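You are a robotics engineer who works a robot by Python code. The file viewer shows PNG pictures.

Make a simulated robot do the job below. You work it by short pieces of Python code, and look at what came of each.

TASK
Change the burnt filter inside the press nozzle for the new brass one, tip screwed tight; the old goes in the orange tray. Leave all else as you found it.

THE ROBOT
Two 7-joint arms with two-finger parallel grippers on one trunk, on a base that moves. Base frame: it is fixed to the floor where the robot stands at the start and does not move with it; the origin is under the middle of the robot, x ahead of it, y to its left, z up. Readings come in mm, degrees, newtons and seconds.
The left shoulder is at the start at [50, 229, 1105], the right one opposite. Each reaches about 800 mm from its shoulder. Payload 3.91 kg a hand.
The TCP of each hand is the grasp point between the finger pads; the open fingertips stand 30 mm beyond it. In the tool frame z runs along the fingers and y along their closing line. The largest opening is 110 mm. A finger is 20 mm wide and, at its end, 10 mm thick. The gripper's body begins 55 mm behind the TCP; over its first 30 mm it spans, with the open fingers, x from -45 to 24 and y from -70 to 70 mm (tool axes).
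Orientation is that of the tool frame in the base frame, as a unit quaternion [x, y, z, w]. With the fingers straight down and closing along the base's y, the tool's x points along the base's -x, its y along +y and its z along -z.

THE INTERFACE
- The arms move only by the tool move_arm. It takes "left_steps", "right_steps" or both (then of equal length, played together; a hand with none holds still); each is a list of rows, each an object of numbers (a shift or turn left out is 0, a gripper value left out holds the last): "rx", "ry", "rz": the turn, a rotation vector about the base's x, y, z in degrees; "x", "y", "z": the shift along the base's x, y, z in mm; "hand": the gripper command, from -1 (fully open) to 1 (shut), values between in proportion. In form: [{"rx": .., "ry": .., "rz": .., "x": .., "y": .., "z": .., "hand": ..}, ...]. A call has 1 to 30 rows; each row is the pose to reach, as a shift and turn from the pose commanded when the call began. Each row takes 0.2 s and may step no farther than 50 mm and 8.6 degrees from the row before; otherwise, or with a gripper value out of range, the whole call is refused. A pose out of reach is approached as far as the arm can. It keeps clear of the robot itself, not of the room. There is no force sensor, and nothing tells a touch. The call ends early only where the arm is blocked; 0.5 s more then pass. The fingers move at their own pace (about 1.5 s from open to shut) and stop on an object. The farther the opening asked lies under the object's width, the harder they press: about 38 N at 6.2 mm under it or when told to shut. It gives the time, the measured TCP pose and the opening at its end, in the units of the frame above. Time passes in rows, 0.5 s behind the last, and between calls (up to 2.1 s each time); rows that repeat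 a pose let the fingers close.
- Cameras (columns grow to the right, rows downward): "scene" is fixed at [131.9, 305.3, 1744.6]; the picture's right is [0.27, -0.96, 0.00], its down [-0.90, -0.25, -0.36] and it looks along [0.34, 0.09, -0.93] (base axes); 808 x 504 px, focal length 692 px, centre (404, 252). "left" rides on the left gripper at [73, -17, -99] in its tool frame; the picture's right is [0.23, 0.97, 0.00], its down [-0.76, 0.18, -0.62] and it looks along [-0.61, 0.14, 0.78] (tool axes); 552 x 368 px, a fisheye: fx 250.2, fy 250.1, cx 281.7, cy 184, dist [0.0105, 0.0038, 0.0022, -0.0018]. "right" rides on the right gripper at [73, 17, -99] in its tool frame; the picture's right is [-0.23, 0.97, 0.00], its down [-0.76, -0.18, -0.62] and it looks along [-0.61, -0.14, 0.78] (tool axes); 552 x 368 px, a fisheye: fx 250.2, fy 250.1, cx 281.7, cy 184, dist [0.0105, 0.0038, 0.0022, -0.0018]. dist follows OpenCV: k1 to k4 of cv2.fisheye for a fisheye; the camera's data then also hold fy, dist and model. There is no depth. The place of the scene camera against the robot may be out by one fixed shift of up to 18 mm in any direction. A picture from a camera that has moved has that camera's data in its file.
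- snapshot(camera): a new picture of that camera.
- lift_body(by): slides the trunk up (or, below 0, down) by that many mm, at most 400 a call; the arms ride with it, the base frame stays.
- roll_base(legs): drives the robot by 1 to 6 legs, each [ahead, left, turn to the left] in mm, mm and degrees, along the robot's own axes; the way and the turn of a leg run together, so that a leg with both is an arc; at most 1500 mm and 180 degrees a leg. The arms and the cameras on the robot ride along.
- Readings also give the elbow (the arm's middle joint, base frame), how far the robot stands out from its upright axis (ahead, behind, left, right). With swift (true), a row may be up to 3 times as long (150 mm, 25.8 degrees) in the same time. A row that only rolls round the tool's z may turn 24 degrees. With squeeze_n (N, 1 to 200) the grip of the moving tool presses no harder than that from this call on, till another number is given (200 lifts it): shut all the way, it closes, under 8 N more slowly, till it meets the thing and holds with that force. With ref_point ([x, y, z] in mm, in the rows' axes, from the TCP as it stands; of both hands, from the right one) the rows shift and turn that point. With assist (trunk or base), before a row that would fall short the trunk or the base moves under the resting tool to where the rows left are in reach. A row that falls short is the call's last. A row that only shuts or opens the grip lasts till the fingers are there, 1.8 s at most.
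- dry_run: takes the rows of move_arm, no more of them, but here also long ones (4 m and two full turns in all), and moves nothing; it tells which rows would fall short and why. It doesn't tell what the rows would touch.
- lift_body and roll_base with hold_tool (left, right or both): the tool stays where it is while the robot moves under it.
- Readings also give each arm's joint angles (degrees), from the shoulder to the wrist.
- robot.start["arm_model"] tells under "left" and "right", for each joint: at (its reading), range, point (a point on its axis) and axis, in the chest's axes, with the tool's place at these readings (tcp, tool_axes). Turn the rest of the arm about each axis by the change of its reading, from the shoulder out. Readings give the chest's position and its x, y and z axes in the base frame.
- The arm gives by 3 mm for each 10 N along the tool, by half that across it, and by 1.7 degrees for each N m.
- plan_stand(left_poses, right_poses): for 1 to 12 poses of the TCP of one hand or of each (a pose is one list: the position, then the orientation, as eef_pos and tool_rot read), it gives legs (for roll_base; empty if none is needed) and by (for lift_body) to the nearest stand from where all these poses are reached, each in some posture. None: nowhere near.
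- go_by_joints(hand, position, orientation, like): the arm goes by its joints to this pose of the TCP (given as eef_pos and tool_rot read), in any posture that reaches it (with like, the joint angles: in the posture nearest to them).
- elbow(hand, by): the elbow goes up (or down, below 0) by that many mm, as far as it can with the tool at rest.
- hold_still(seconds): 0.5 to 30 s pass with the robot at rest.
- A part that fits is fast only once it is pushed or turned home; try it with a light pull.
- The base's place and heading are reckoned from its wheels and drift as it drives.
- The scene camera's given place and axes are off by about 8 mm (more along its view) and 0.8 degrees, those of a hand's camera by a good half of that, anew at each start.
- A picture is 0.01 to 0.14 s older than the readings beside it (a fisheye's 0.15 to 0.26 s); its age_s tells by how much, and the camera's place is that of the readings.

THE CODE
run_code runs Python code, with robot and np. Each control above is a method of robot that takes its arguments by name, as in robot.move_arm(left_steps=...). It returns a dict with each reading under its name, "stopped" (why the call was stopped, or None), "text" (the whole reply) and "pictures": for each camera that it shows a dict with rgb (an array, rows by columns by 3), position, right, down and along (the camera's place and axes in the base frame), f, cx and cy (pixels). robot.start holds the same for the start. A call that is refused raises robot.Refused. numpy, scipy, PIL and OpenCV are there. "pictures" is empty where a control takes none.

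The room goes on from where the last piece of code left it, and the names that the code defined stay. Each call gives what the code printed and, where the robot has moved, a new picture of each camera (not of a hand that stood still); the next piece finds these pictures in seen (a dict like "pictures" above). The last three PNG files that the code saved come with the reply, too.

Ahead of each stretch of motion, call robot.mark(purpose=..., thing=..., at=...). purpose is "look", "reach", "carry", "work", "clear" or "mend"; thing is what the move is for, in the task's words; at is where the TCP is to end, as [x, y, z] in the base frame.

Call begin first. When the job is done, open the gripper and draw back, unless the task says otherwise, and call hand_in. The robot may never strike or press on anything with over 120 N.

Request:
begin()

```text
The code runs in /workdir/runs/start0.
time: 0.0
left_eef_pos: [313.0, 408.6, 1151.0]
left_tool_rot: [0.0, 1.0, 0.001, 0.0]
left_width: 110.1
left_joint angles: [12.1, 119.2, 12.0, 106.8, 125.6, -103.1, 21.1]
left_elbow: [37.2, 499.1, 1261.9]
right_eef_pos: [287.4, 15.5, 1087.0]
right_tool_rot: [0.0, 1.0, 0.0, 0.0]
right_width: 109.8
right_joint angles: [98.5, 7.9, -64.1, 110.3, -71.6, 111.8, -72.1]
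right_elbow: [353.5, -254.9, 1161.7]
trunk travel left (down, up): [-325.0, 178.0]
robot x, y, heading: [2.5, 1.7, 0.3]
stands out: [417.0, 295.0, 568.0, 319.0]
chest position: [-0.9, -0.9, 1105.3]
chest axes: [[1.0, 0.0, 0.0], [0.0, 1.0, 0.0], [0.0, 0.0, 1.0]]
at 0 s; pictures: scene, right, left
```

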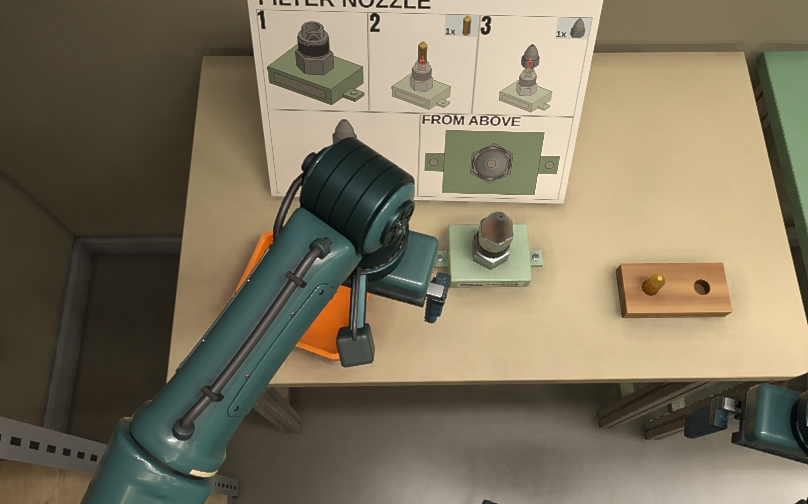

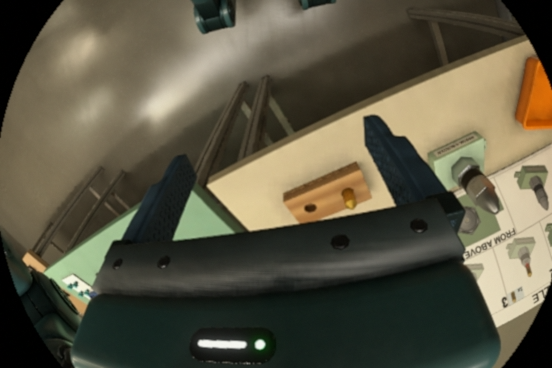

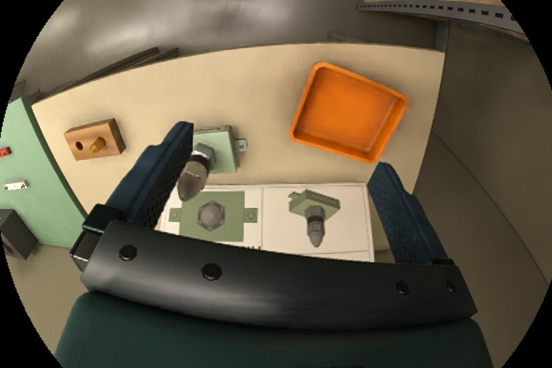

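```python
from PIL import Image
import cv2, json
S=robot.start
print(S.keys())
for k,p in S['pictures'].items():
    print(k,{a:(b if a!='rgb' else b.shape) for a,b in p.items()})
print(S['arm_model'])
def crop(p,box,s,name):
    im=Image.fromarray(p['rgb']).crop(box); im=im.resize((int(im.width*s),int(im.height*s)),Image.LANCZOS); im.save(name)
P=S['pictures']
crop(P['scene'],(240,0,610,210),4,'a.png')
crop(P['scene'],(420,190,760,340),4.5,'b.png')
crop(P['left'],(40,40,440,270),3.5,'c.png')
```

```text
dict_keys(['stopped', 'text', 'time', 'left_eef_pos', 'left_tool_rot', 'left_width', 'left_joint angles', 'left_elbow', 'right_eef_pos', 'right_tool_rot', 'right_width', 'right_joint angles', 'right_elbow', 'trunk travel left (down, up)', 'robot x, y, heading', 'stands out', 'chest position', 'chest axes', 'pictures', 'arm_model'])
scene {'position': array([ 131.9,  305.3, 1744.6]), 'right': array([ 0.2656, -0.9641,  0.    ]), 'down': array([-0.9009, -0.2482, -0.3562]), 'along': array([ 0.3434,  0.0946, -0.9344]), 'f': 692.4, 'cx': 404.0, 'cy': 252.0, 'age_s': 0.102, 'rgb': (504, 808, 3)}
right {'position': array([ 213.8,   32.2, 1185.8]), 'right': array([ 2.280e-01,  9.737e-01, -2.000e-04]), 'down': array([ 0.7622, -0.1783,  0.6222]), 'along': array([ 0.6058, -0.142 , -0.7828]), 'f': 250.2, 'cx': 281.7, 'cy': 184.0, 'fy': 250.1, 'dist': array([ 0.0105,  0.0038,  0.0022, -0.0018]), 'model': 'fisheye', 'age_s': 0.219, 'rgb': (368, 552, 3)}
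left {'position': array([ 238.6,  392.3, 1248.4]), 'right': array([-2.272e-01,  9.738e-01, -2.000e-04]), 'down': array([0.7619, 0.1778, 0.6228]), 'along': array([ 0.6066,  0.1414, -0.7823]), 'f': 250.2, 'cx': 281.7, 'cy': 184.0, 'fy': 250.1, 'dist': array([ 0.0105,  0.0038,  0.0022, -0.0018]), 'model': 'fisheye', 'age_s': 0.258, 'rgb': (368, 552, 3)}
{'left': {'at': [12.07, 119.19, 12.0, 106.84, 125.62, -103.14, 21.09], 'range': [[-66.0, 170.0], [-23.0, 147.0], [-147.0, 147.0], [2.0, 144.0], [-164.0, 164.0], [-115.0, 115.0], [-172.0, 172.0]], 'point': [[50.0, 164.6, 0.0], [50.0, 229.0, 0.0], [40.5, 310.2, 44.4], [36.7, 497.6, 155.5], [127.4, 480.1, 188.7], [312.7, 408.7, 235.1], [312.7, 408.7, 180.1]], 'axis': [[0.0, -1.0, 0.0], [0.9779, 0.0, 0.2092], [0.102, -0.873, -0.4769], [0.3819, 0.4771, -0.7916], [-0.9087, 0.3499, -0.2275], [-0.3594, -0.9332, 0.0], [-0.0002, 0.0001, 1.0]], 'slides': [False, False, False, False, False, False, False], 'tcp': [312.8, 408.7, 45.1], 'tool_axes': [[-1.0, -0.0005, -0.0002], [-0.0005, 1.0, -0.0001], [0.0002, -0.0001, -1.0]]}, 'right': {'at': [98.49, 7.89, -64.11, 110.29, -71.58, 111.8, -72.08], 'range': [[-66.0, 170.0], [-23.0, 147.0], [-147.0, 147.0], [2.0, 144.0], [-164.0, 164.0], [-115.0, 115.0], [-172.0, 172.0]], 'point': [[50.0, -164.6, 0.0], [50.0, -229.0, 0.0], [141.1, -241.8, 13.6], [354.9, -253.7, 54.3], [346.2, -165.3, 95.9], [288.0, 14.9, 171.7], [288.0, 14.9, 116.7]], 'axis': [[0.0, -1.0, 0.0], [0.1477, 0.0, -0.989], [0.9797, -0.1373, 0.1463], [-0.1922, -0.4325, 0.8809], [-0.2856, 0.8834, 0.3715], [-0.9515, -0.3076, 0.0001], [-0.0001, 0.0, -1.0]], 'slides': [False, False, False, False, False, False, False], 'tcp': [287.9, 14.9, -18.3], 'tool_axes': [[-1.0, 0.0002, 0.0001], [0.0002, 1.0, 0.0], [-0.0001, 0.0, -1.0]]}}
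at 0 s; pictures: a.png, b.png, c.png
```

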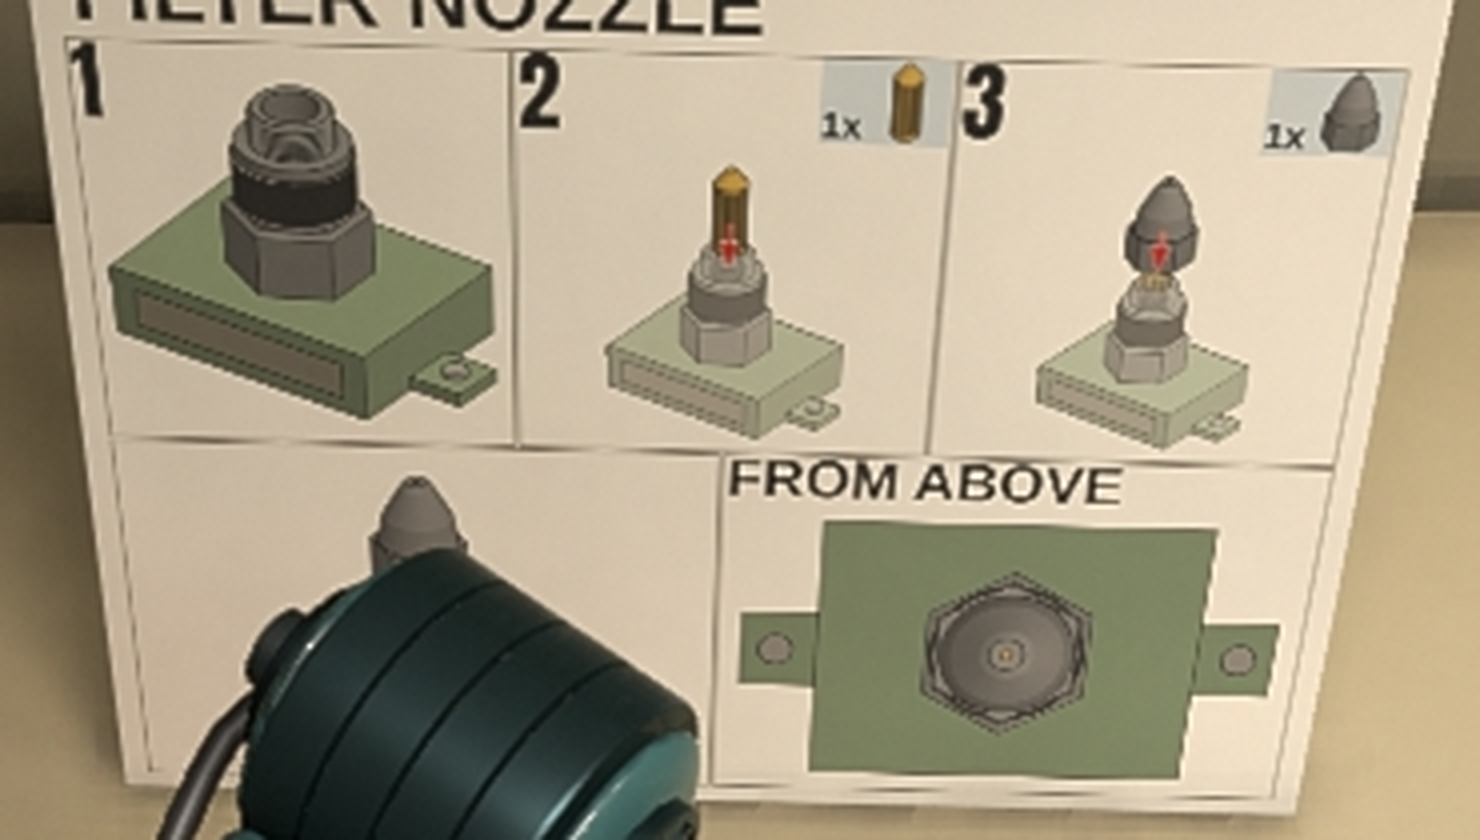

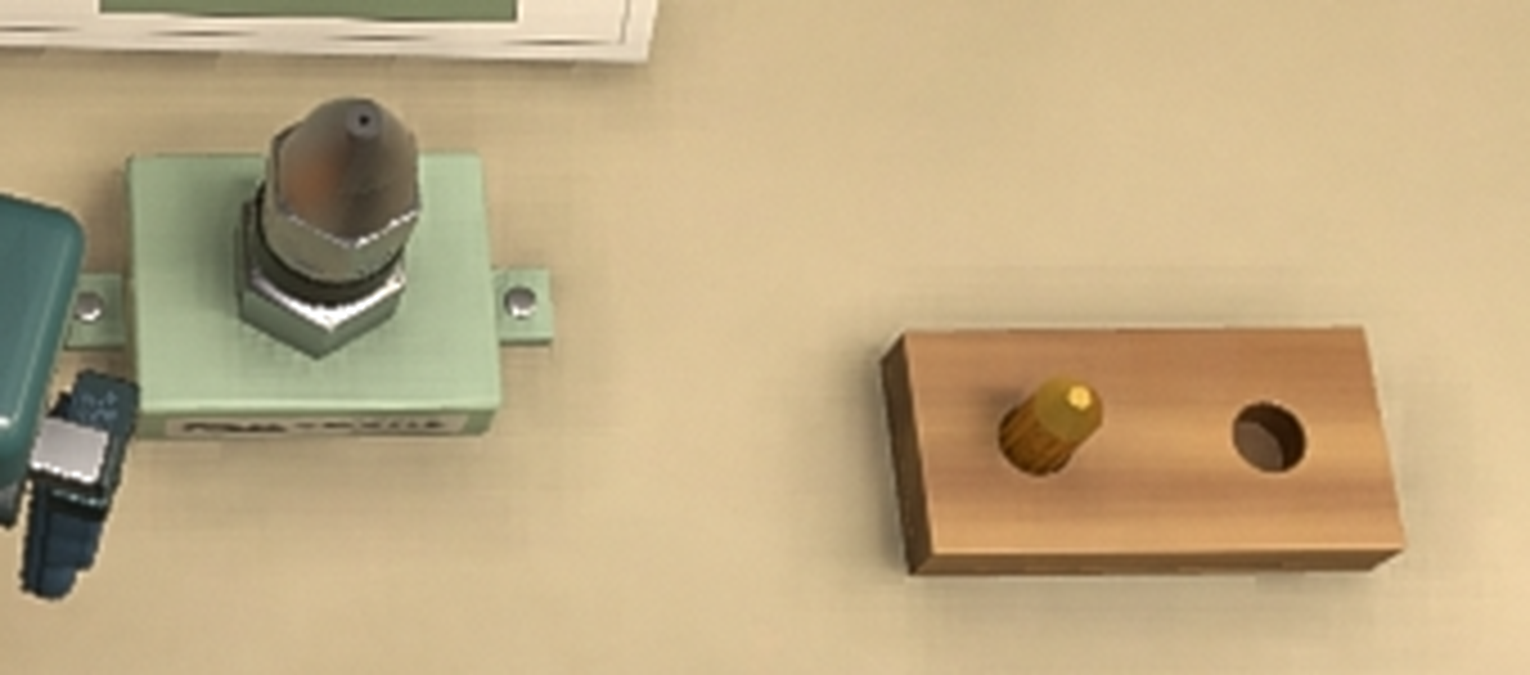

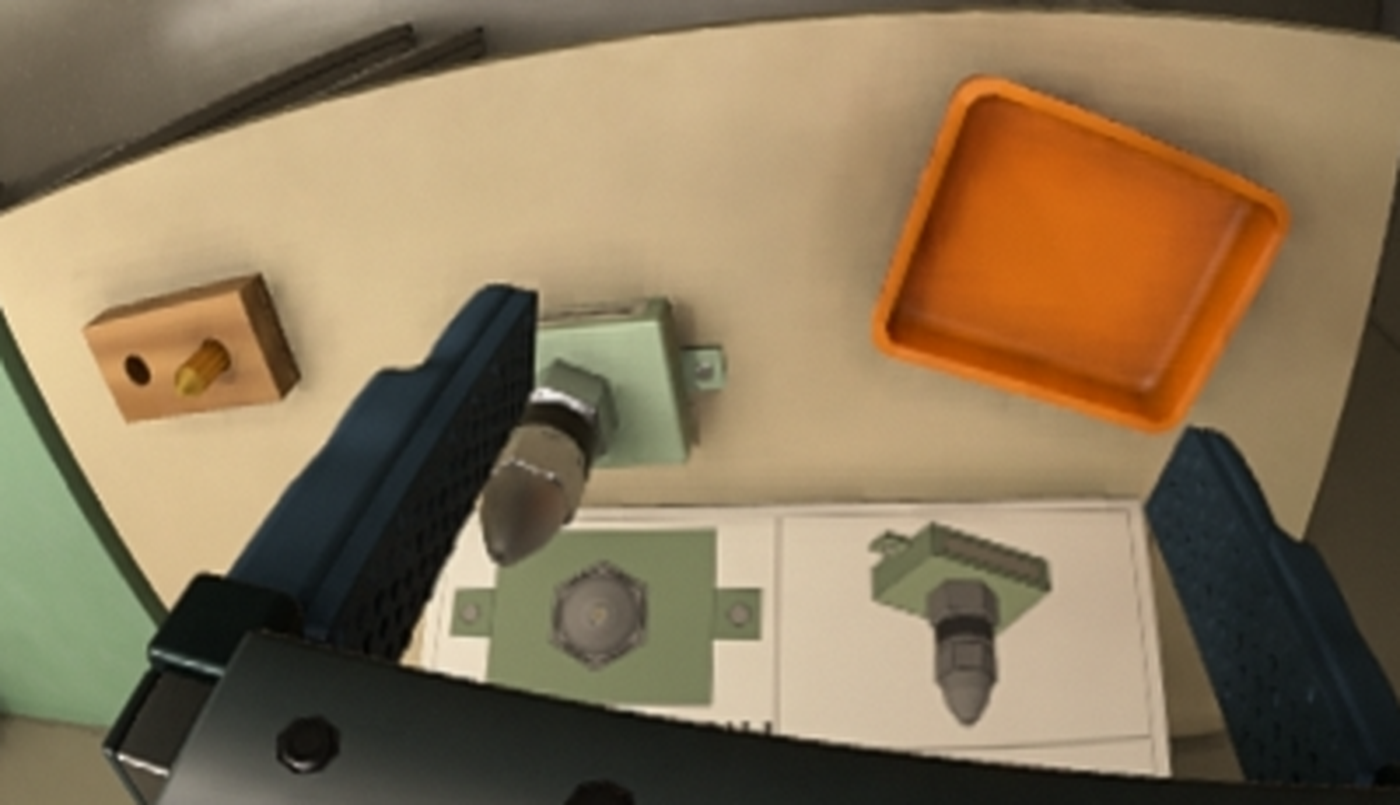

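```python
from scipy.spatial.transform import Rotation as R
from scipy.optimize import least_squares
np.set_printoptions(precision=2,suppress=True,linewidth=160)
def ray(p,u,v):
    if p.get('model')=='fisheye':
        K=np.array([[p['f'],0,p['cx']],[0,p['fy'],p['cy']],[0,0,1.]])
        xd=(u-p['cx'])/p['f']; yd=(v-p['cy'])/p['fy']; td=np.hypot(xd,yd); t=td; k=p['dist']
        for i in range(20): t=td/(1+k[0]*t**2+k[1]*t**4+k[2]*t**6+k[3]*t**8)
        d=np.array([np.sin(t)*xd/max(td,1e-9),np.sin(t)*yd/max(td,1e-9),np.cos(t)])
    else:
        d=np.array([(u-p['cx'])/p['f'],(v-p['cy'])/p['f'],1.])
    w=d[0]*p['right']+d[1]*p['down']+d[2]*p['along']
    return np.array(p['position'],float),w/np.linalg.norm(w)
def proj(p,X):
    X=np.atleast_2d(np.array(X,float))-p['position']
    c=np.stack([X@p['right'],X@p['down'],X@p['along']],1)
    if p.get('model')=='fisheye':
        r=np.hypot(c[:,0],c[:,1]); t=np.arctan2(r,c[:,2]); k=p['dist']
        td=t*(1+k[0]*t**2+k[1]*t**4+k[2]*t**6+k[3]*t**8)
        o=np.stack([p['cx']+p['f']*td*c[:,0]/r,p['cy']+p['fy']*td*c[:,1]/r],1)
    else: o=np.stack([p['cx']+p['f']*c[:,0]/c[:,2],p['cy']+p['f']*c[:,1]/c[:,2]],1)
    return o if len(o)>1 else o[0]
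def tri(*obs):
    A=np.zeros((3,3));b=np.zeros(3);rs=[]
    for p,u,v in obs:
        o,d=ray(p,u,v);M=np.eye(3)-np.outer(d,d);A+=M;b+=M@o;rs.append((o,M))
    X=np.linalg.solve(A,b)
    return X,[round(float(np.linalg.norm(M@(X-o))),1) for o,M in rs]
def onz(p,u,v,z):
    o,d=ray(p,u,v);return o+d*(z-o[2])/d[2]
def grid(p,box,s,name,step=10,pts=None):
    from PIL import ImageDraw
    im=Image.fromarray(p['rgb']).crop(box); im=im.resize((int(im.width*s),int(im.height*s)),Image.BICUBIC)
    d=ImageDraw.Draw(im)
    for x in range(-(-box[0]//step)*step,box[2],step):
        X=(x-box[0]+.5)*s; d.line([(X,0),(X,8)],fill='cyan'); d.text((X+2,8),str(x),fill='cyan')
    for y in range(-(-box[1]//step)*step,box[3],step):
        Y=(y-box[1]+.5)*s; d.line([(0,Y),(8,Y)],fill='cyan'); d.text((10,Y-5),str(y),fill='cyan')
    if pts is not None:
        for (x,y) in np.atleast_2d(pts):
            X=(x-box[0]+.5)*s;Y=(y-box[1]+.5)*s; d.ellipse([X-1.5,Y-1.5,X+1.5,Y+1.5],fill='red')
    im.save(name)
def px(box,s,X,Y): return (box[0]+X/s-.5, box[1]+Y/s-.5)
sc=lambda X,Y:(P['scene'],)+px((420,190),4.5,X,Y)
lf=lambda X,Y:(P['left'],)+px((40,40),3.5,X,Y)
print('tip',tri(sc(364,121),lf(503,560)))
print('filter top',tri(sc(1079,398),lf(186,386)))
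print('hole',tri(sc(1269,437),lf(138,370)))
print('block c1',tri(sc(932,553),lf(241,291)))
print('block c2',tri(sc(904,333),lf(281,399)))
print('block c3',tri(sc(1364,327),lf(128,422)))
print('block c4',tri(sc(1404,548),lf(84,329)))
print('block bottom',tri(sc(910,574),lf(260,273)),tri(sc(880,360),lf(300,377)))
print('bolt L',tri(sc(89,305),lf(705,371)))
print('base c',tri(sc(130,158),lf(686,461)))
grid(P['right'],(270,110,552,260),5,'a.png')
```

```text
tip (array([490.95, 294.42, 990.16]), [13.3, 13.3])
filter top (array([508.13,  65.36, 889.73]), [9.1, 9.1])
hole (array([523.22,   1.03, 862.38]), [9.4, 9.4])
block c1 (array([464.82,  88.53, 849.76]), [8.6, 8.6])
block c2 (array([528.36, 111.68, 859.03]), [9.9, 9.9])
block c3 (array([566.07, -21.49, 863.08]), [10.2, 10.2])
block c4 (array([499.86, -42.57, 861.  ]), [9.1, 9.1])
block bottom (array([464.28,  88.22, 827.37]), [8.2, 8.2]) (array([528.39, 111.6 , 833.95]), [9.7, 9.7])
bolt L (array([476.07, 358.88, 839.45]), [12.7, 12.7])
base c (array([509.88, 357.67, 878.15]), [13.0, 13.0])
at 0 s; pictures: a.png
```

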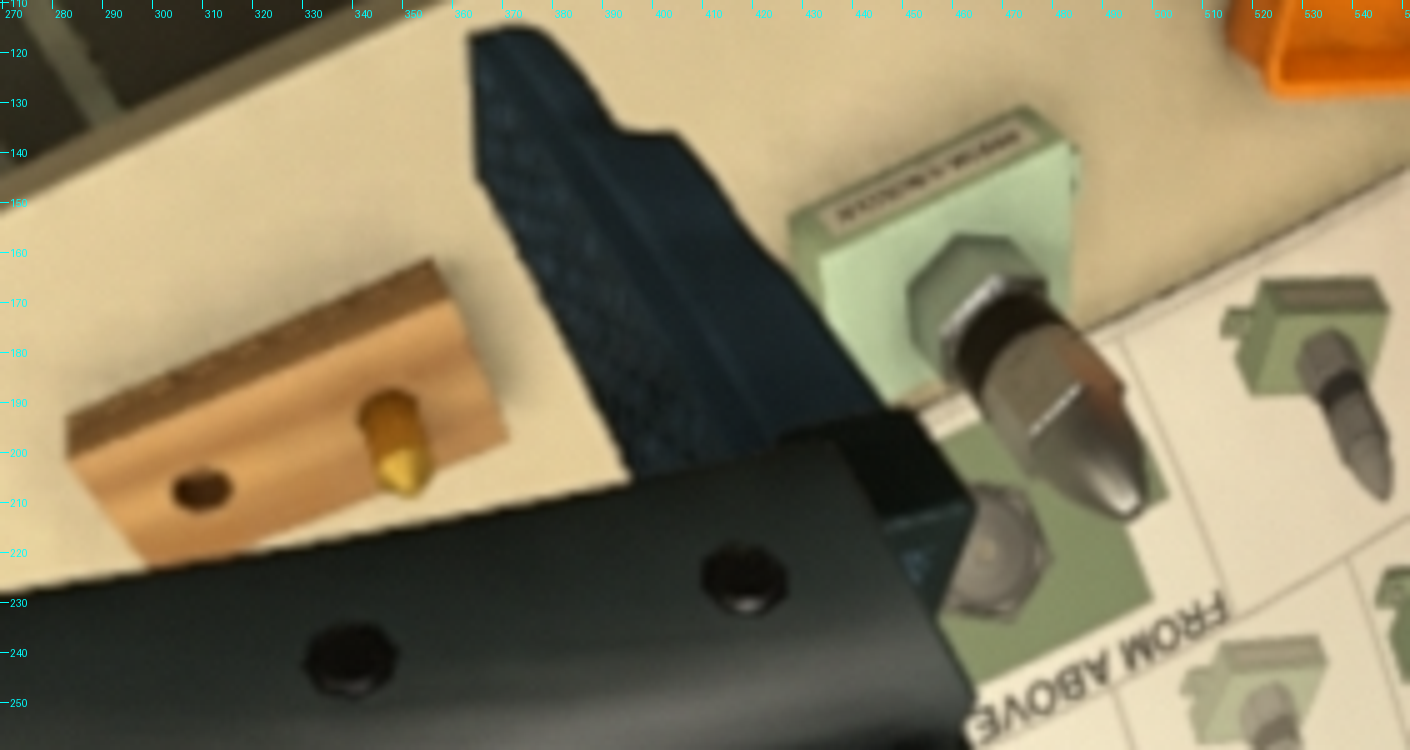

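```python
rt=lambda X,Y:(P['right'],)+px((270,110),5,X,Y)
print('tip',tri(rt(1130,511),lf(503,560)))
print('filter top',tri(rt(409,489),lf(186,386)))
print('hole',tri(rt(202,489),lf(138,370)))
print('block c1',tri(rt(447,300),lf(241,291)))
print('block c2',tri(rt(509,439),lf(281,399)))
print('block c4',tri(rt(68,459),lf(84,329)))
print('block bottom',tri(rt(433,259),lf(260,273)))
print('base top front left',tri(rt(1068,141),lf(655,318)))
print('base bot front left',tri(rt(1027,106),lf(667,298)))
grid(P['left'],(160,110,260,210),12,'a.png')
grid(P['right'],(415,120,525,225),11,'b.png')
grid(P['scene'],(430,200,550,300),11,'c.png')
```

```text
tip (array([499.9 , 304.7 , 986.57]), [2.7, 2.7])
filter top (array([507.29,  79.14, 901.6 ]), [0.8, 0.8])
hole (array([525.92,  10.53, 867.76]), [2.5, 2.5])
block c1 (array([463.42, 102.33, 864.44]), [1.3, 1.3])
block c2 (array([529.09, 122.67, 867.19]), [2.2, 2.2])
block c4 (array([502.41, -32.89, 866.43]), [2.8, 2.8])
block bottom (array([461.61, 102.74, 843.81]), [1.7, 1.7])
base top front left (array([439.46, 343.42, 869.02]), [0.9, 0.9])
base bot front left (array([441.04, 344.73, 841.19]), [1.3, 1.3])
at 0 s; pictures: a.png, b.png, c.png
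```

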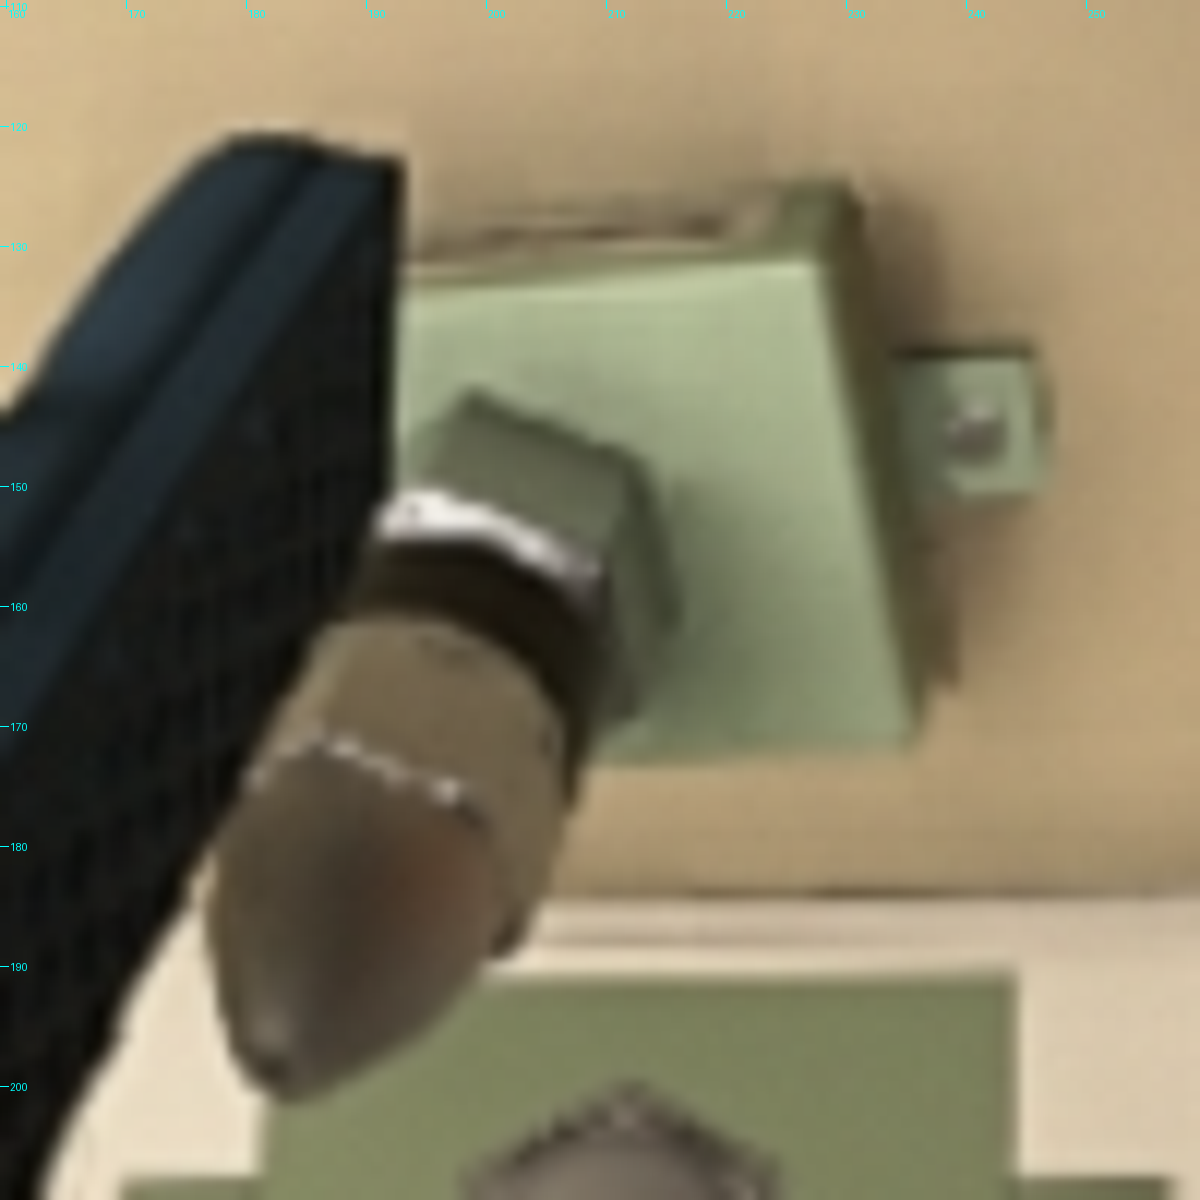

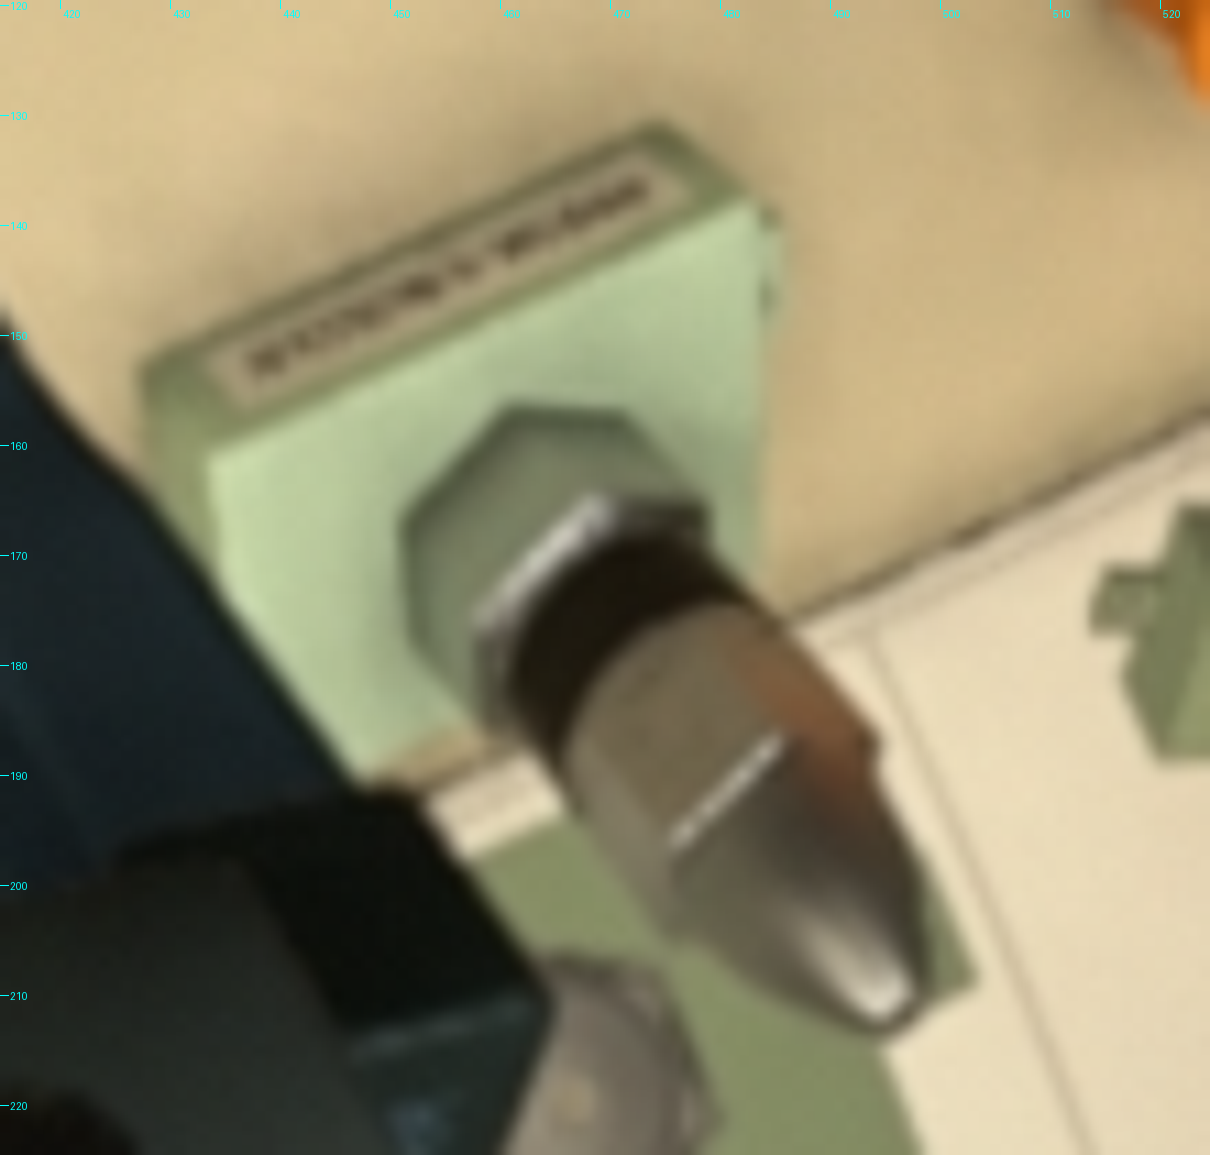

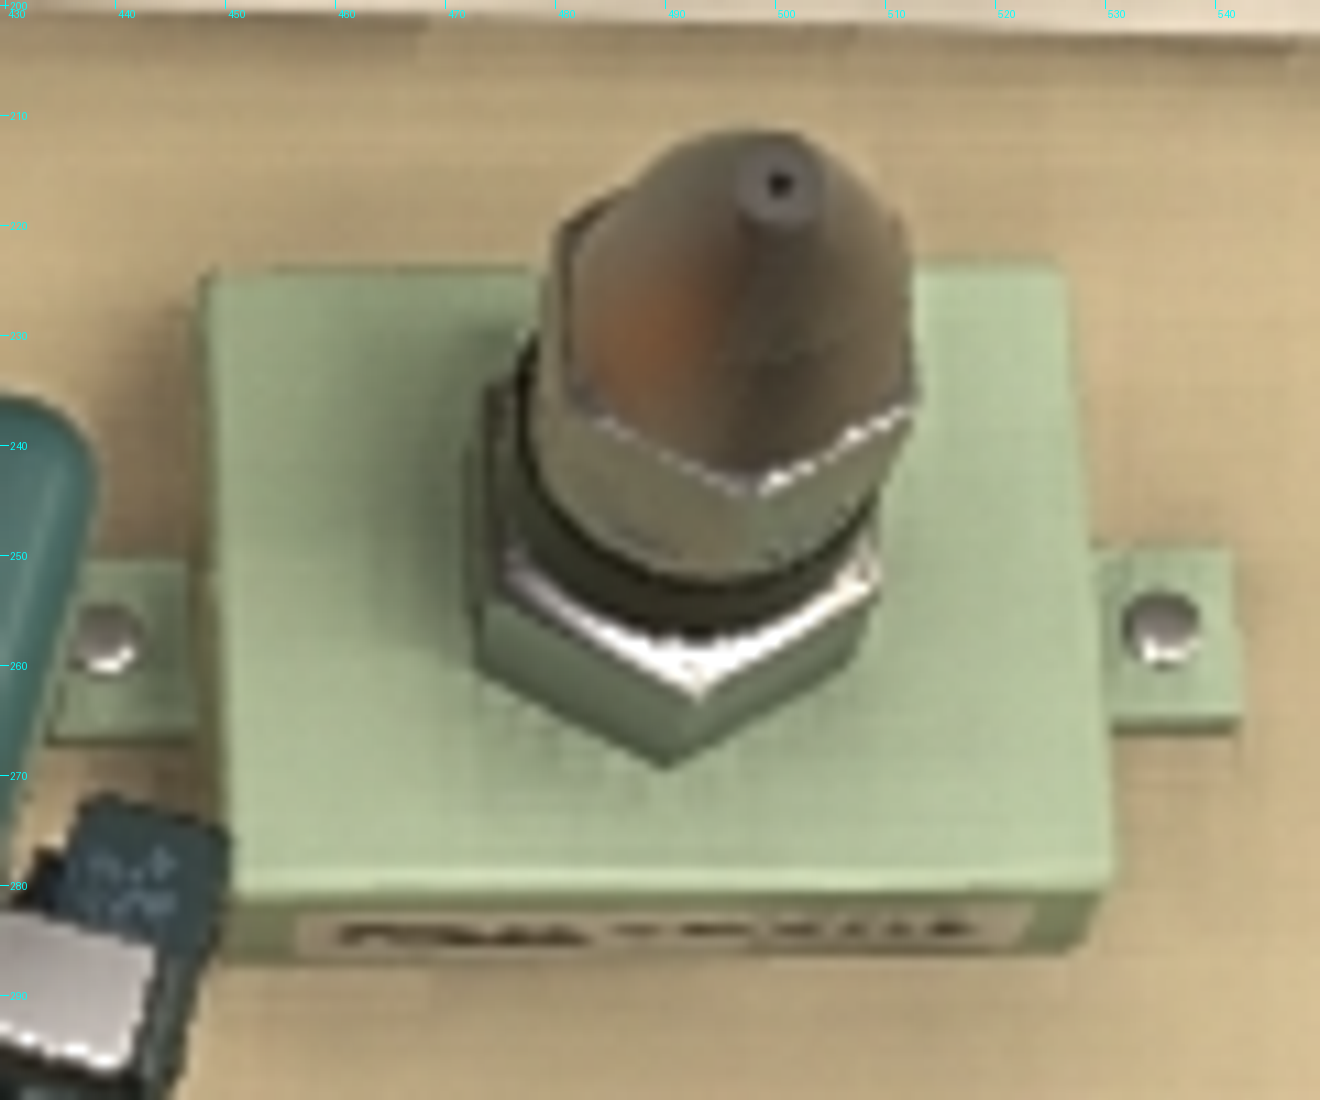

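```python
grid(P['scene'],(250,90,600,220),4.4,'a.png')
grid(P['left'],(150,170,400,270),6,'b.png')
grid(P['right'],(440,140,552,330),7,'c.png')
```

```text
at 0 s; pictures: a.png, b.png, c.png
```

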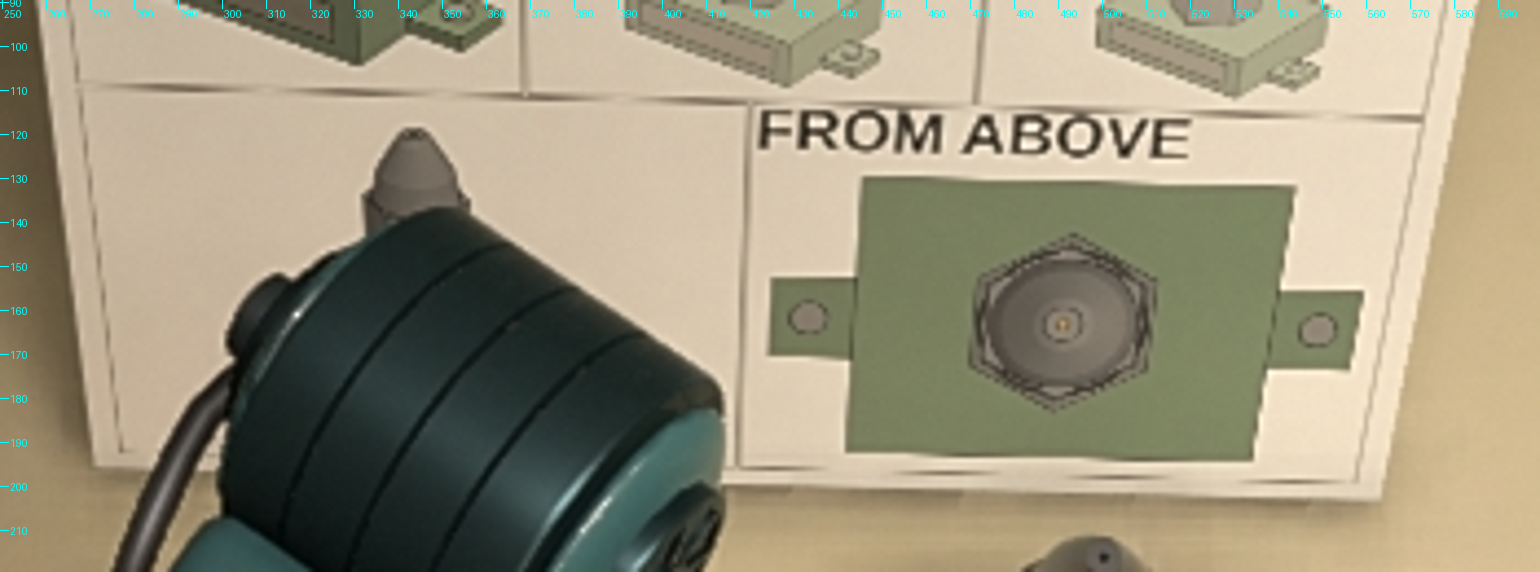

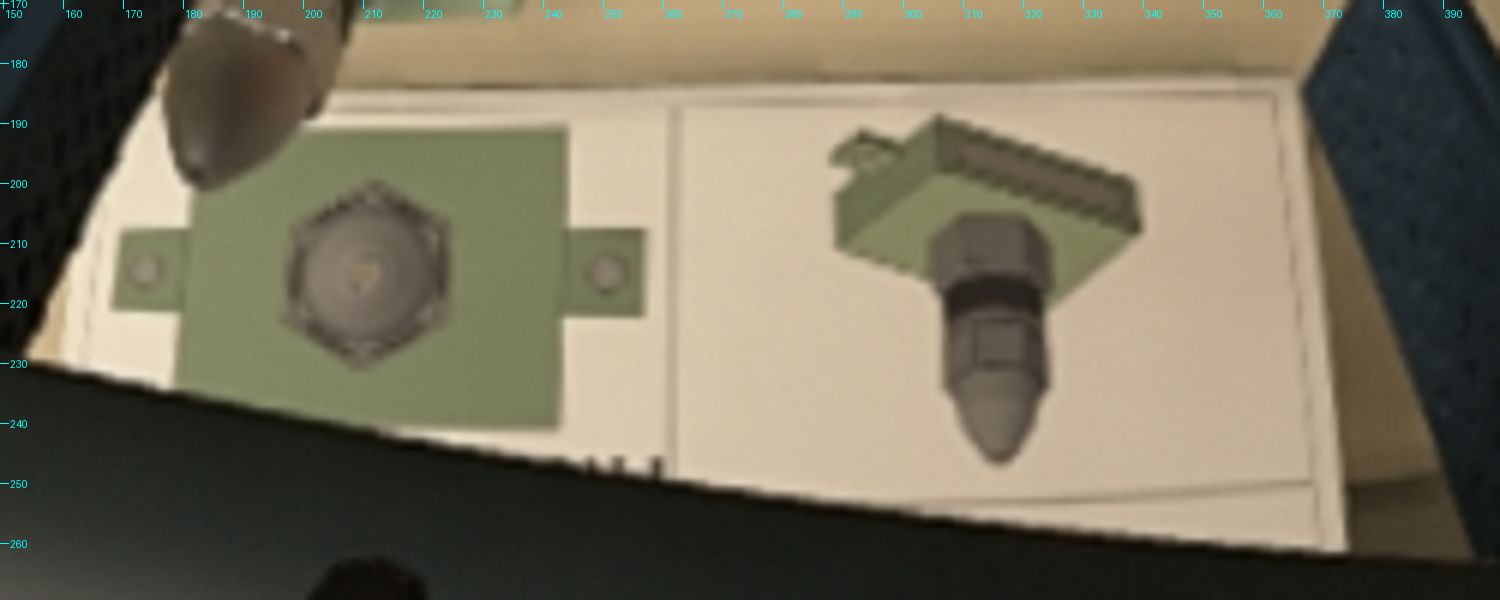

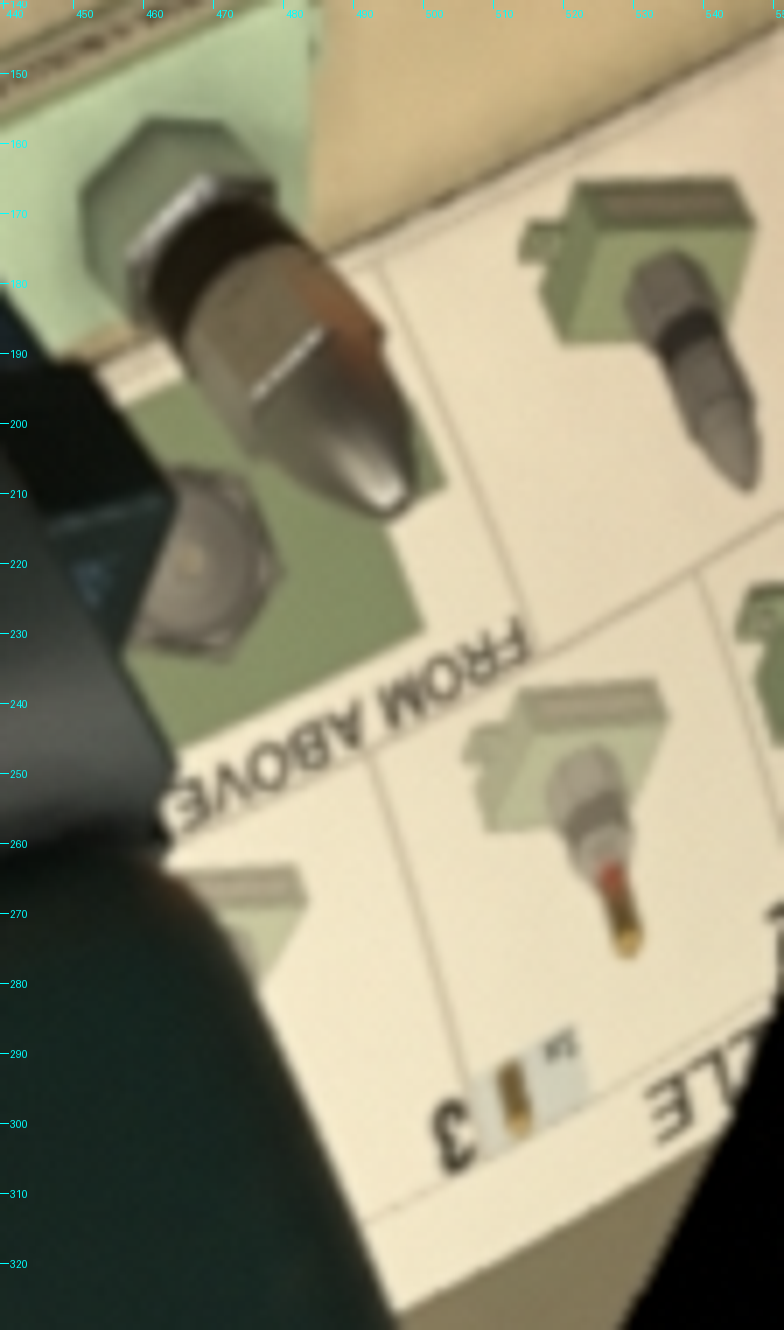

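```python
CAL={'scene':np.zeros(6),'left':np.zeros(6),'right':np.zeros(6)}
def cor(p,name,c=None):
    c=CAL[name] if c is None else c
    M=np.stack([p['right'],p['down'],p['along']],1)
    U,_,Vt=np.linalg.svd(M);M=U@Vt
    M2=M@R.from_rotvec(np.radians(c[3:6])).as_matrix()
    q=dict(p);q['position']=np.array(p['position'])+M@c[:3];q['right'],q['down'],q['along']=M2.T
    return q
PICS={'s0':('scene',P['scene']),'l0':('left',P['left']),'r0':('right',P['right'])}
OBS=[]
def ob(name,pic,box,s,X,Y,sig=0.6): OBS.append((name,pic)+px(box,s,X,Y)+(sig,))
s1=('s0',(420,190),4.5);l1=('l0',(40,40),3.5);r1=('r0',(270,110),5)
s2=('s0',(430,200),11);l2=('l0',(160,110),12);r2=('r0',(415,120),11)
s3=('s0',(250,90),4.4);l3=('l0',(150,170),6);r3=('r0',(440,140),7);s4=('s0',(240,0),4)
for n,L in {
 'tip':[(s2,780,183),(l2,278,1066),(r2,888,1010)],
 'ftop':[(s1,1079,398),(l1,186,386),(r1,409,489)],
 'hole':[(s1,1269,437),(l1,138,370),(r1,202,489)],
 'b1':[(s1,932,553),(l1,241,291),(r1,447,300)],
 'b2':[(s1,904,333),(l1,281,399),(r1,509,439)],
 'b3':[(s1,1364,327),(l1,128,422)],
 'b4':[(s1,1404,548),(l1,84,329),(r1,68,459)],
 'b1b':[(s1,910,574),(l1,260,273),(r1,433,259)],
 'b2b':[(s1,880,360),(l1,300,377)],
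 'boltL':[(s2,107,637),(l2,978,432)],
 'gFL':[(s2,232,893),(l2,815,260),(r2,752,200)],
 'gFR':[(s2,1113,888),(r2,208,458)],
 'gBL':[(s2,205,270),(l2,915,742)],
 'gFRb':[(s2,1075,950),(r2,138,365)],
 'hexF':[(s2,665,768),(l2,475,388),(r2,510,403)],
 'hexFL':[(s2,477,663),(l2,640,458),(r2,622,410)],
 'hexFR':[(s2,852,660),(r2,398,522)],
 'thexF':[(s2,752,490),(l2,325,742),(r2,782,736)],
 'thexFR':[(s2,915,403),(r2,672,846)],
 'cBL':[(s3,94,465),(l3,1293,76)],
 'cmid':[(s3,1063,324),(l3,366,274),(r3,190,561)],
 'cg1':[(s3,863,177),(l3,560,430),(r3,425,630)],
 'cg2':[(s3,846,451),(l3,568,126)],
 'cl':[(s3,738,466),(l3,675,107),(r3,380,260)],
 'ctip':[(s3,414,129),(l3,1000,464),(r3,750,492)],
 'cf2':[(s4,731,167),(r3,630,958)],
 'cx':[(s3,977,104),(r3,372,758)],
 'cx2':[(s3,524,96),(r3,697,570)],
 'ctr':[(s4,1408,70),(r3,362,1224)],
 }.items():
    for (a,X,Y) in L: ob(n,*a,X,Y)
def bundle(extra=None,verbose=True):
    names=sorted({o[0] for o in OBS}); 
    X0=[]
    for n in names:
        oo=[(cor(PICS[o[1]][1],PICS[o[1]][0]),o[2],o[3]) for o in OBS if o[0]==n]
        X0.append(tri(*oo)[0] if len(oo)>1 else onz(*oo[0],900))
    cams=['scene','left','right']
    pk=[k for k in PICS if PICS[k][0]!='scene']
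    def f(x):
        C={c:x[6*i:6*i+6] for i,c in enumerate(cams)}
        D={k:x[18+6*i:24+6*i] for i,k in enumerate(pk)}
        o0=18+6*len(pk)
        X={n:x[o0+3*i:o0+3+3*i] for i,n in enumerate(names)}
        Q={k:cor(p,c,C[c]+D.get(k,0)) for k,(c,p) in PICS.items()}
        r=[(proj(Q[o[1]],X[o[0]])-o[2:4])/o[4] for o in OBS]
        r+= [C['scene']/[12,12,14,.6,.6,.6],C['left']/[3,3,4,.4,.4,.4],C['right']/[3,3,4,.4,.4,.4]]
        r+= [D[k]/[.5,.5,.5,.1,.1,.1] for k in pk]
        if extra: r.append(np.array(extra(X,C)))
        return np.concatenate(r)
    x0=np.concatenate([CAL[c] for c in cams]+[np.zeros(6*len(pk))]+X0)
    s=least_squares(f,x0,loss='soft_l1')
    x=s.x;o0=18+6*len(pk)
    for i,c in enumerate(cams): CAL[c]=x[6*i:6*i+6]
    cov=np.linalg.inv(s.jac.T@s.jac);sd=np.sqrt(np.diag(cov))
    X={n:x[o0+3*i:o0+3+3*i] for i,n in enumerate(names)}
    if verbose:
        print(CAL)
        for i,n in enumerate(names): print(n,X[n],sd[o0+3*i:o0+3+3*i],[ (o[1],round(float(np.linalg.norm(s.fun[2*j:2*j+2])*o[4]),1)) for j,o in enumerate(OBS) if o[0]==n])
    return X
def extra(X,C):
    r=[(X[a][2]-X['b1'][2])/.3 for a in('b2','b3','b4','hole')]
    r+=[(X[a][2]-X['gFL'][2])/.5 for a in('gFR','gBL','hexF','hexFL','hexFR')]
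    r+=[(X[a][2]-X['b1b'][2])/.7 for a in('b2b','gFRb')]
    r+=list((X['b1']-X['b1b'])[:2]/.4)+list((X['b2']-X['b2b'])[:2]/.4)+list((X['gFR']-X['gFRb'])[:2]/.6)
    return r
X=bundle(extra)
```

```text
{'scene': array([-28.15, -11.29, -12.36,   0.01,   0.5 ,  -0.39]), 'left': array([-1.25, -1.81,  2.68,  0.13, -0.13,  0.15]), 'right': array([ 0.47,  0.81, -2.3 ,  0.05,  0.43,  0.06])}
b1 [457.22 106.63 872.  ] [5.35 3.8  7.13] [('s0', 0.5), ('l0', 0.4), ('r0', 0.9)]
b1b [457.17 106.59 849.24] [5.35 3.8  7.37] [('s0', 0.2), ('l0', 0.2), ('r0', 0.2)]
b2 [523.34 126.26 872.05] [6.23 3.78 7.13] [('s0', 0.3), ('l0', 0.5), ('r0', 0.1)]
b2b [523.24 126.29 849.12] [6.23 3.8  7.4 ] [('s0', 0.4), ('l0', 0.4)]
b3 [563.98  -8.69 871.99] [6.91 5.21 7.14] [('s0', 0.1), ('l0', 0.2)]
b4 [496.7  -27.75 871.98] [6.04 5.32 7.14] [('s0', 0.2), ('l0', 0.3), ('r0', 0.5)]
boltL [472.51 368.42 851.49] [ 6.5   3.94 10.36] [('s0', 0.2), ('l0', 0.2)]
cBL [497.82 625.89 854.46] [ 7.06  7.61 10.12] [('s0', 0.0), ('l0', 0.0)]
cf2 [ 662.4   451.18 1059.69] [8.63 4.96 6.11] [('s0', 0.3), ('r0', 0.7)]
cg1 [612.37 401.93 954.53] [7.71 4.36 6.76] [('s0', 0.1), ('l0', 0.2), ('r0', 0.1)]
cg2 [564.39 389.17 866.4 ] [7.59 4.28 9.19] [('s0', 0.0), ('l0', 0.0)]
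cl [550.49 422.26 863.61] [7.06 4.6  8.24] [('s0', 0.4), ('l0', 0.2), ('r0', 0.6)]
cmid [604.19 331.78 911.18] [7.5  3.87 7.17] [('s0', 0.1), ('l0', 0.0), ('r0', 0.2)]
ctip [584.05 534.84 966.5 ] [7.69 5.9  7.08] [('s0', 0.0), ('l0', 0.2), ('r0', 0.3)]
ctr [ 643.96  272.02 1184.54] [7.86 3.86 5.7 ] [('s0', 0.7), ('r0', 48.8)]
cx [631.36 373.19 978.85] [7.91 4.17 6.54] [('s0', 0.2), ('r0', 0.3)]
cx2 [597.37 503.79 977.96] [7.82 5.52 7.06] [('s0', 0.1), ('r0', 0.1)]
ftop [502.29  82.41 906.52] [5.88 3.96 6.62] [('s0', 0.2), ('l0', 0.9), ('r0', 0.5)]
gBL [513.74 367.79 877.17] [6.11 3.96 6.99] [('s0', 0.1), ('l0', 0.2)]
gFL [434.62 343.97 877.19] [5.07 3.63 6.97] [('s0', 0.1), ('l0', 0.2), ('r0', 0.5)]
gFR [465.13 240.19 877.03] [5.41 3.34 6.98] [('s0', 0.4), ('r0', 0.6)]
gFRb [465.34 240.29 849.39] [5.42 3.35 7.37] [('s0', 0.3), ('r0', 0.2)]
hexF [464.75 296.93 877.29] [5.41 3.43 6.98] [('s0', 0.1), ('l0', 0.1), ('r0', 0.4)]
hexFL [471.53 322.43 877.27] [5.52 3.57 6.99] [('s0', 0.2), ('l0', 0.2), ('r0', 0.6)]
hexFR [484.78 278.06 877.28] [5.69 3.46 6.99] [('s0', 0.3), ('r0', 0.5)]
hole [520.64  14.99 872.01] [6.31 4.84 7.14] [('s0', 0.0), ('l0', 0.3), ('r0', 0.2)]
thexF [469.98 298.78 956.51] [5.29 3.33 5.87] [('s0', 0.5), ('l0', 0.4), ('r0', 0.3)]
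thexFR [485.36 282.63 957.29] [5.5  3.35 5.9 ] [('s0', 0.1), ('r0', 0.1)]
tip [491.9  304.24 991.54] [5.53 3.36 5.5 ] [('s0', 0.5), ('l0', 0.5), ('r0', 0.2)]
at 0 s; pictures: none, as the robot has not moved
```

```python
OBS[:]=[o for o in OBS if o[0]!='ctr']
X=bundle(extra,False);print(CAL,X['tip'],X['ftop'],X['b1b'],X['thexF'])
CMD={'pos':np.array([312.8,408.6,1150.7]),'yaw':0.0,'w':110.}
def hv(w): return float(np.clip(1-w/55.,-1,1))
def row(pos,yaw,w):
    d=np.array(pos)-CMD['pos']
    return {'x':float(d[0]),'y':float(d[1]),'z':float(d[2]),'rz':float(yaw-CMD['yaw']),'hand':hv(w)}
rows=[row([440,335,1085],-80,90),row([490,304,1050],-164.6,70),row([490,304,963],-164.6,70),row([490,304,963],-60,70),row([490,304,963],40,70),row([490,304,963],135.4,70)]
r=robot.dry_run(left_steps=rows);print(r['text'])
```

```text
{'scene': array([-19.91, -10.02, -20.68,   0.15,  -0.01,  -0.35]), 'left': array([-1.4 , -1.66,  2.1 ,  0.14, -0.05,  0.12]), 'right': array([ 0.68,  0.63, -1.64,  0.  ,  0.1 ,  0.06])} [494.62 303.17 988.86] [504.33  80.08 904.2 ] [459.12 104.46 845.85] [472.43 297.83 953.54]
every row is in reach
at 0 s; pictures: scene
```

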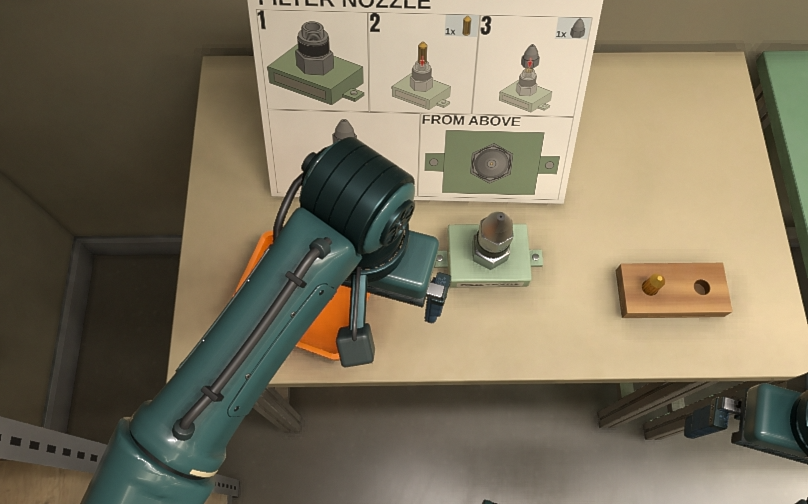

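```python
LOG=[]
def yaw_of(q):
    M=R.from_quat(q).as_matrix(); return np.degrees(np.arctan2(-M[0,1],M[1,1]))
def report(r):
    q=r['left_tool_rot'];M=R.from_quat(q).as_matrix()
    y=yaw_of(q); y+=360*round((CMD['yaw']-y)/360)
    print('t',r['time'],'stopped',r['stopped'],'| pos',r['left_eef_pos'],'cmd',CMD['pos'],'| yaw %.1f cmd %.1f'%(y,CMD['yaw']),'tilt',np.degrees(M[:2,2]),'| w',r['left_width'],'| J',r['left_joint angles'])
def play(samples,**kw):
    # samples: list of (pos,yaw,w), absolute
    assert len(samples)<=30,len(samples)
    r=robot.move_arm(left_steps=[row(*s) for s in samples],**kw)
    CMD['pos']=np.array(samples[-1][0],float);CMD['yaw']=float(samples[-1][1]);CMD['w']=samples[-1][2]
    LOG.append((dict(CMD),r));report(r)
    if r['stopped']: print(r['text'])
    return r
def line(pos=None,yaw=None,w=None,step=35,astep=8.3,n=None,frm=None):
    p0,y0,w0=frm if frm else (CMD['pos'],CMD['yaw'],CMD['w'])
    pos=np.array(p0 if pos is None else pos,float);yaw=y0 if yaw is None else yaw;w=w0 if w is None else w
    n=n or max(1,int(np.ceil(np.linalg.norm(pos-p0)/step)),int(np.ceil(abs(yaw-y0)/astep)))
    return [(p0+(pos-p0)*i/n,y0+(yaw-y0)*i/n,w0+(w-w0)*i/n) for i in range(1,n+1)]
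robot.mark(purpose='reach',thing='nozzle tip',at=[493,303,960])
r=play(line([445,330,1075],-74.6,90))
print(r['pictures'].keys())
```

```text
t 2.3 stopped None | pos [444.3, 332.8, 1074.7] cmd [ 445.  330. 1075.] | yaw -74.8 cmd -74.6 tilt [-0.02  0.16] | w 90.3 | J [-30.5, 130.6, 36.1, 96.4, 123.6, -85.1, -47.0]
dict_keys([])
at 2 s; pictures: scene, left
```

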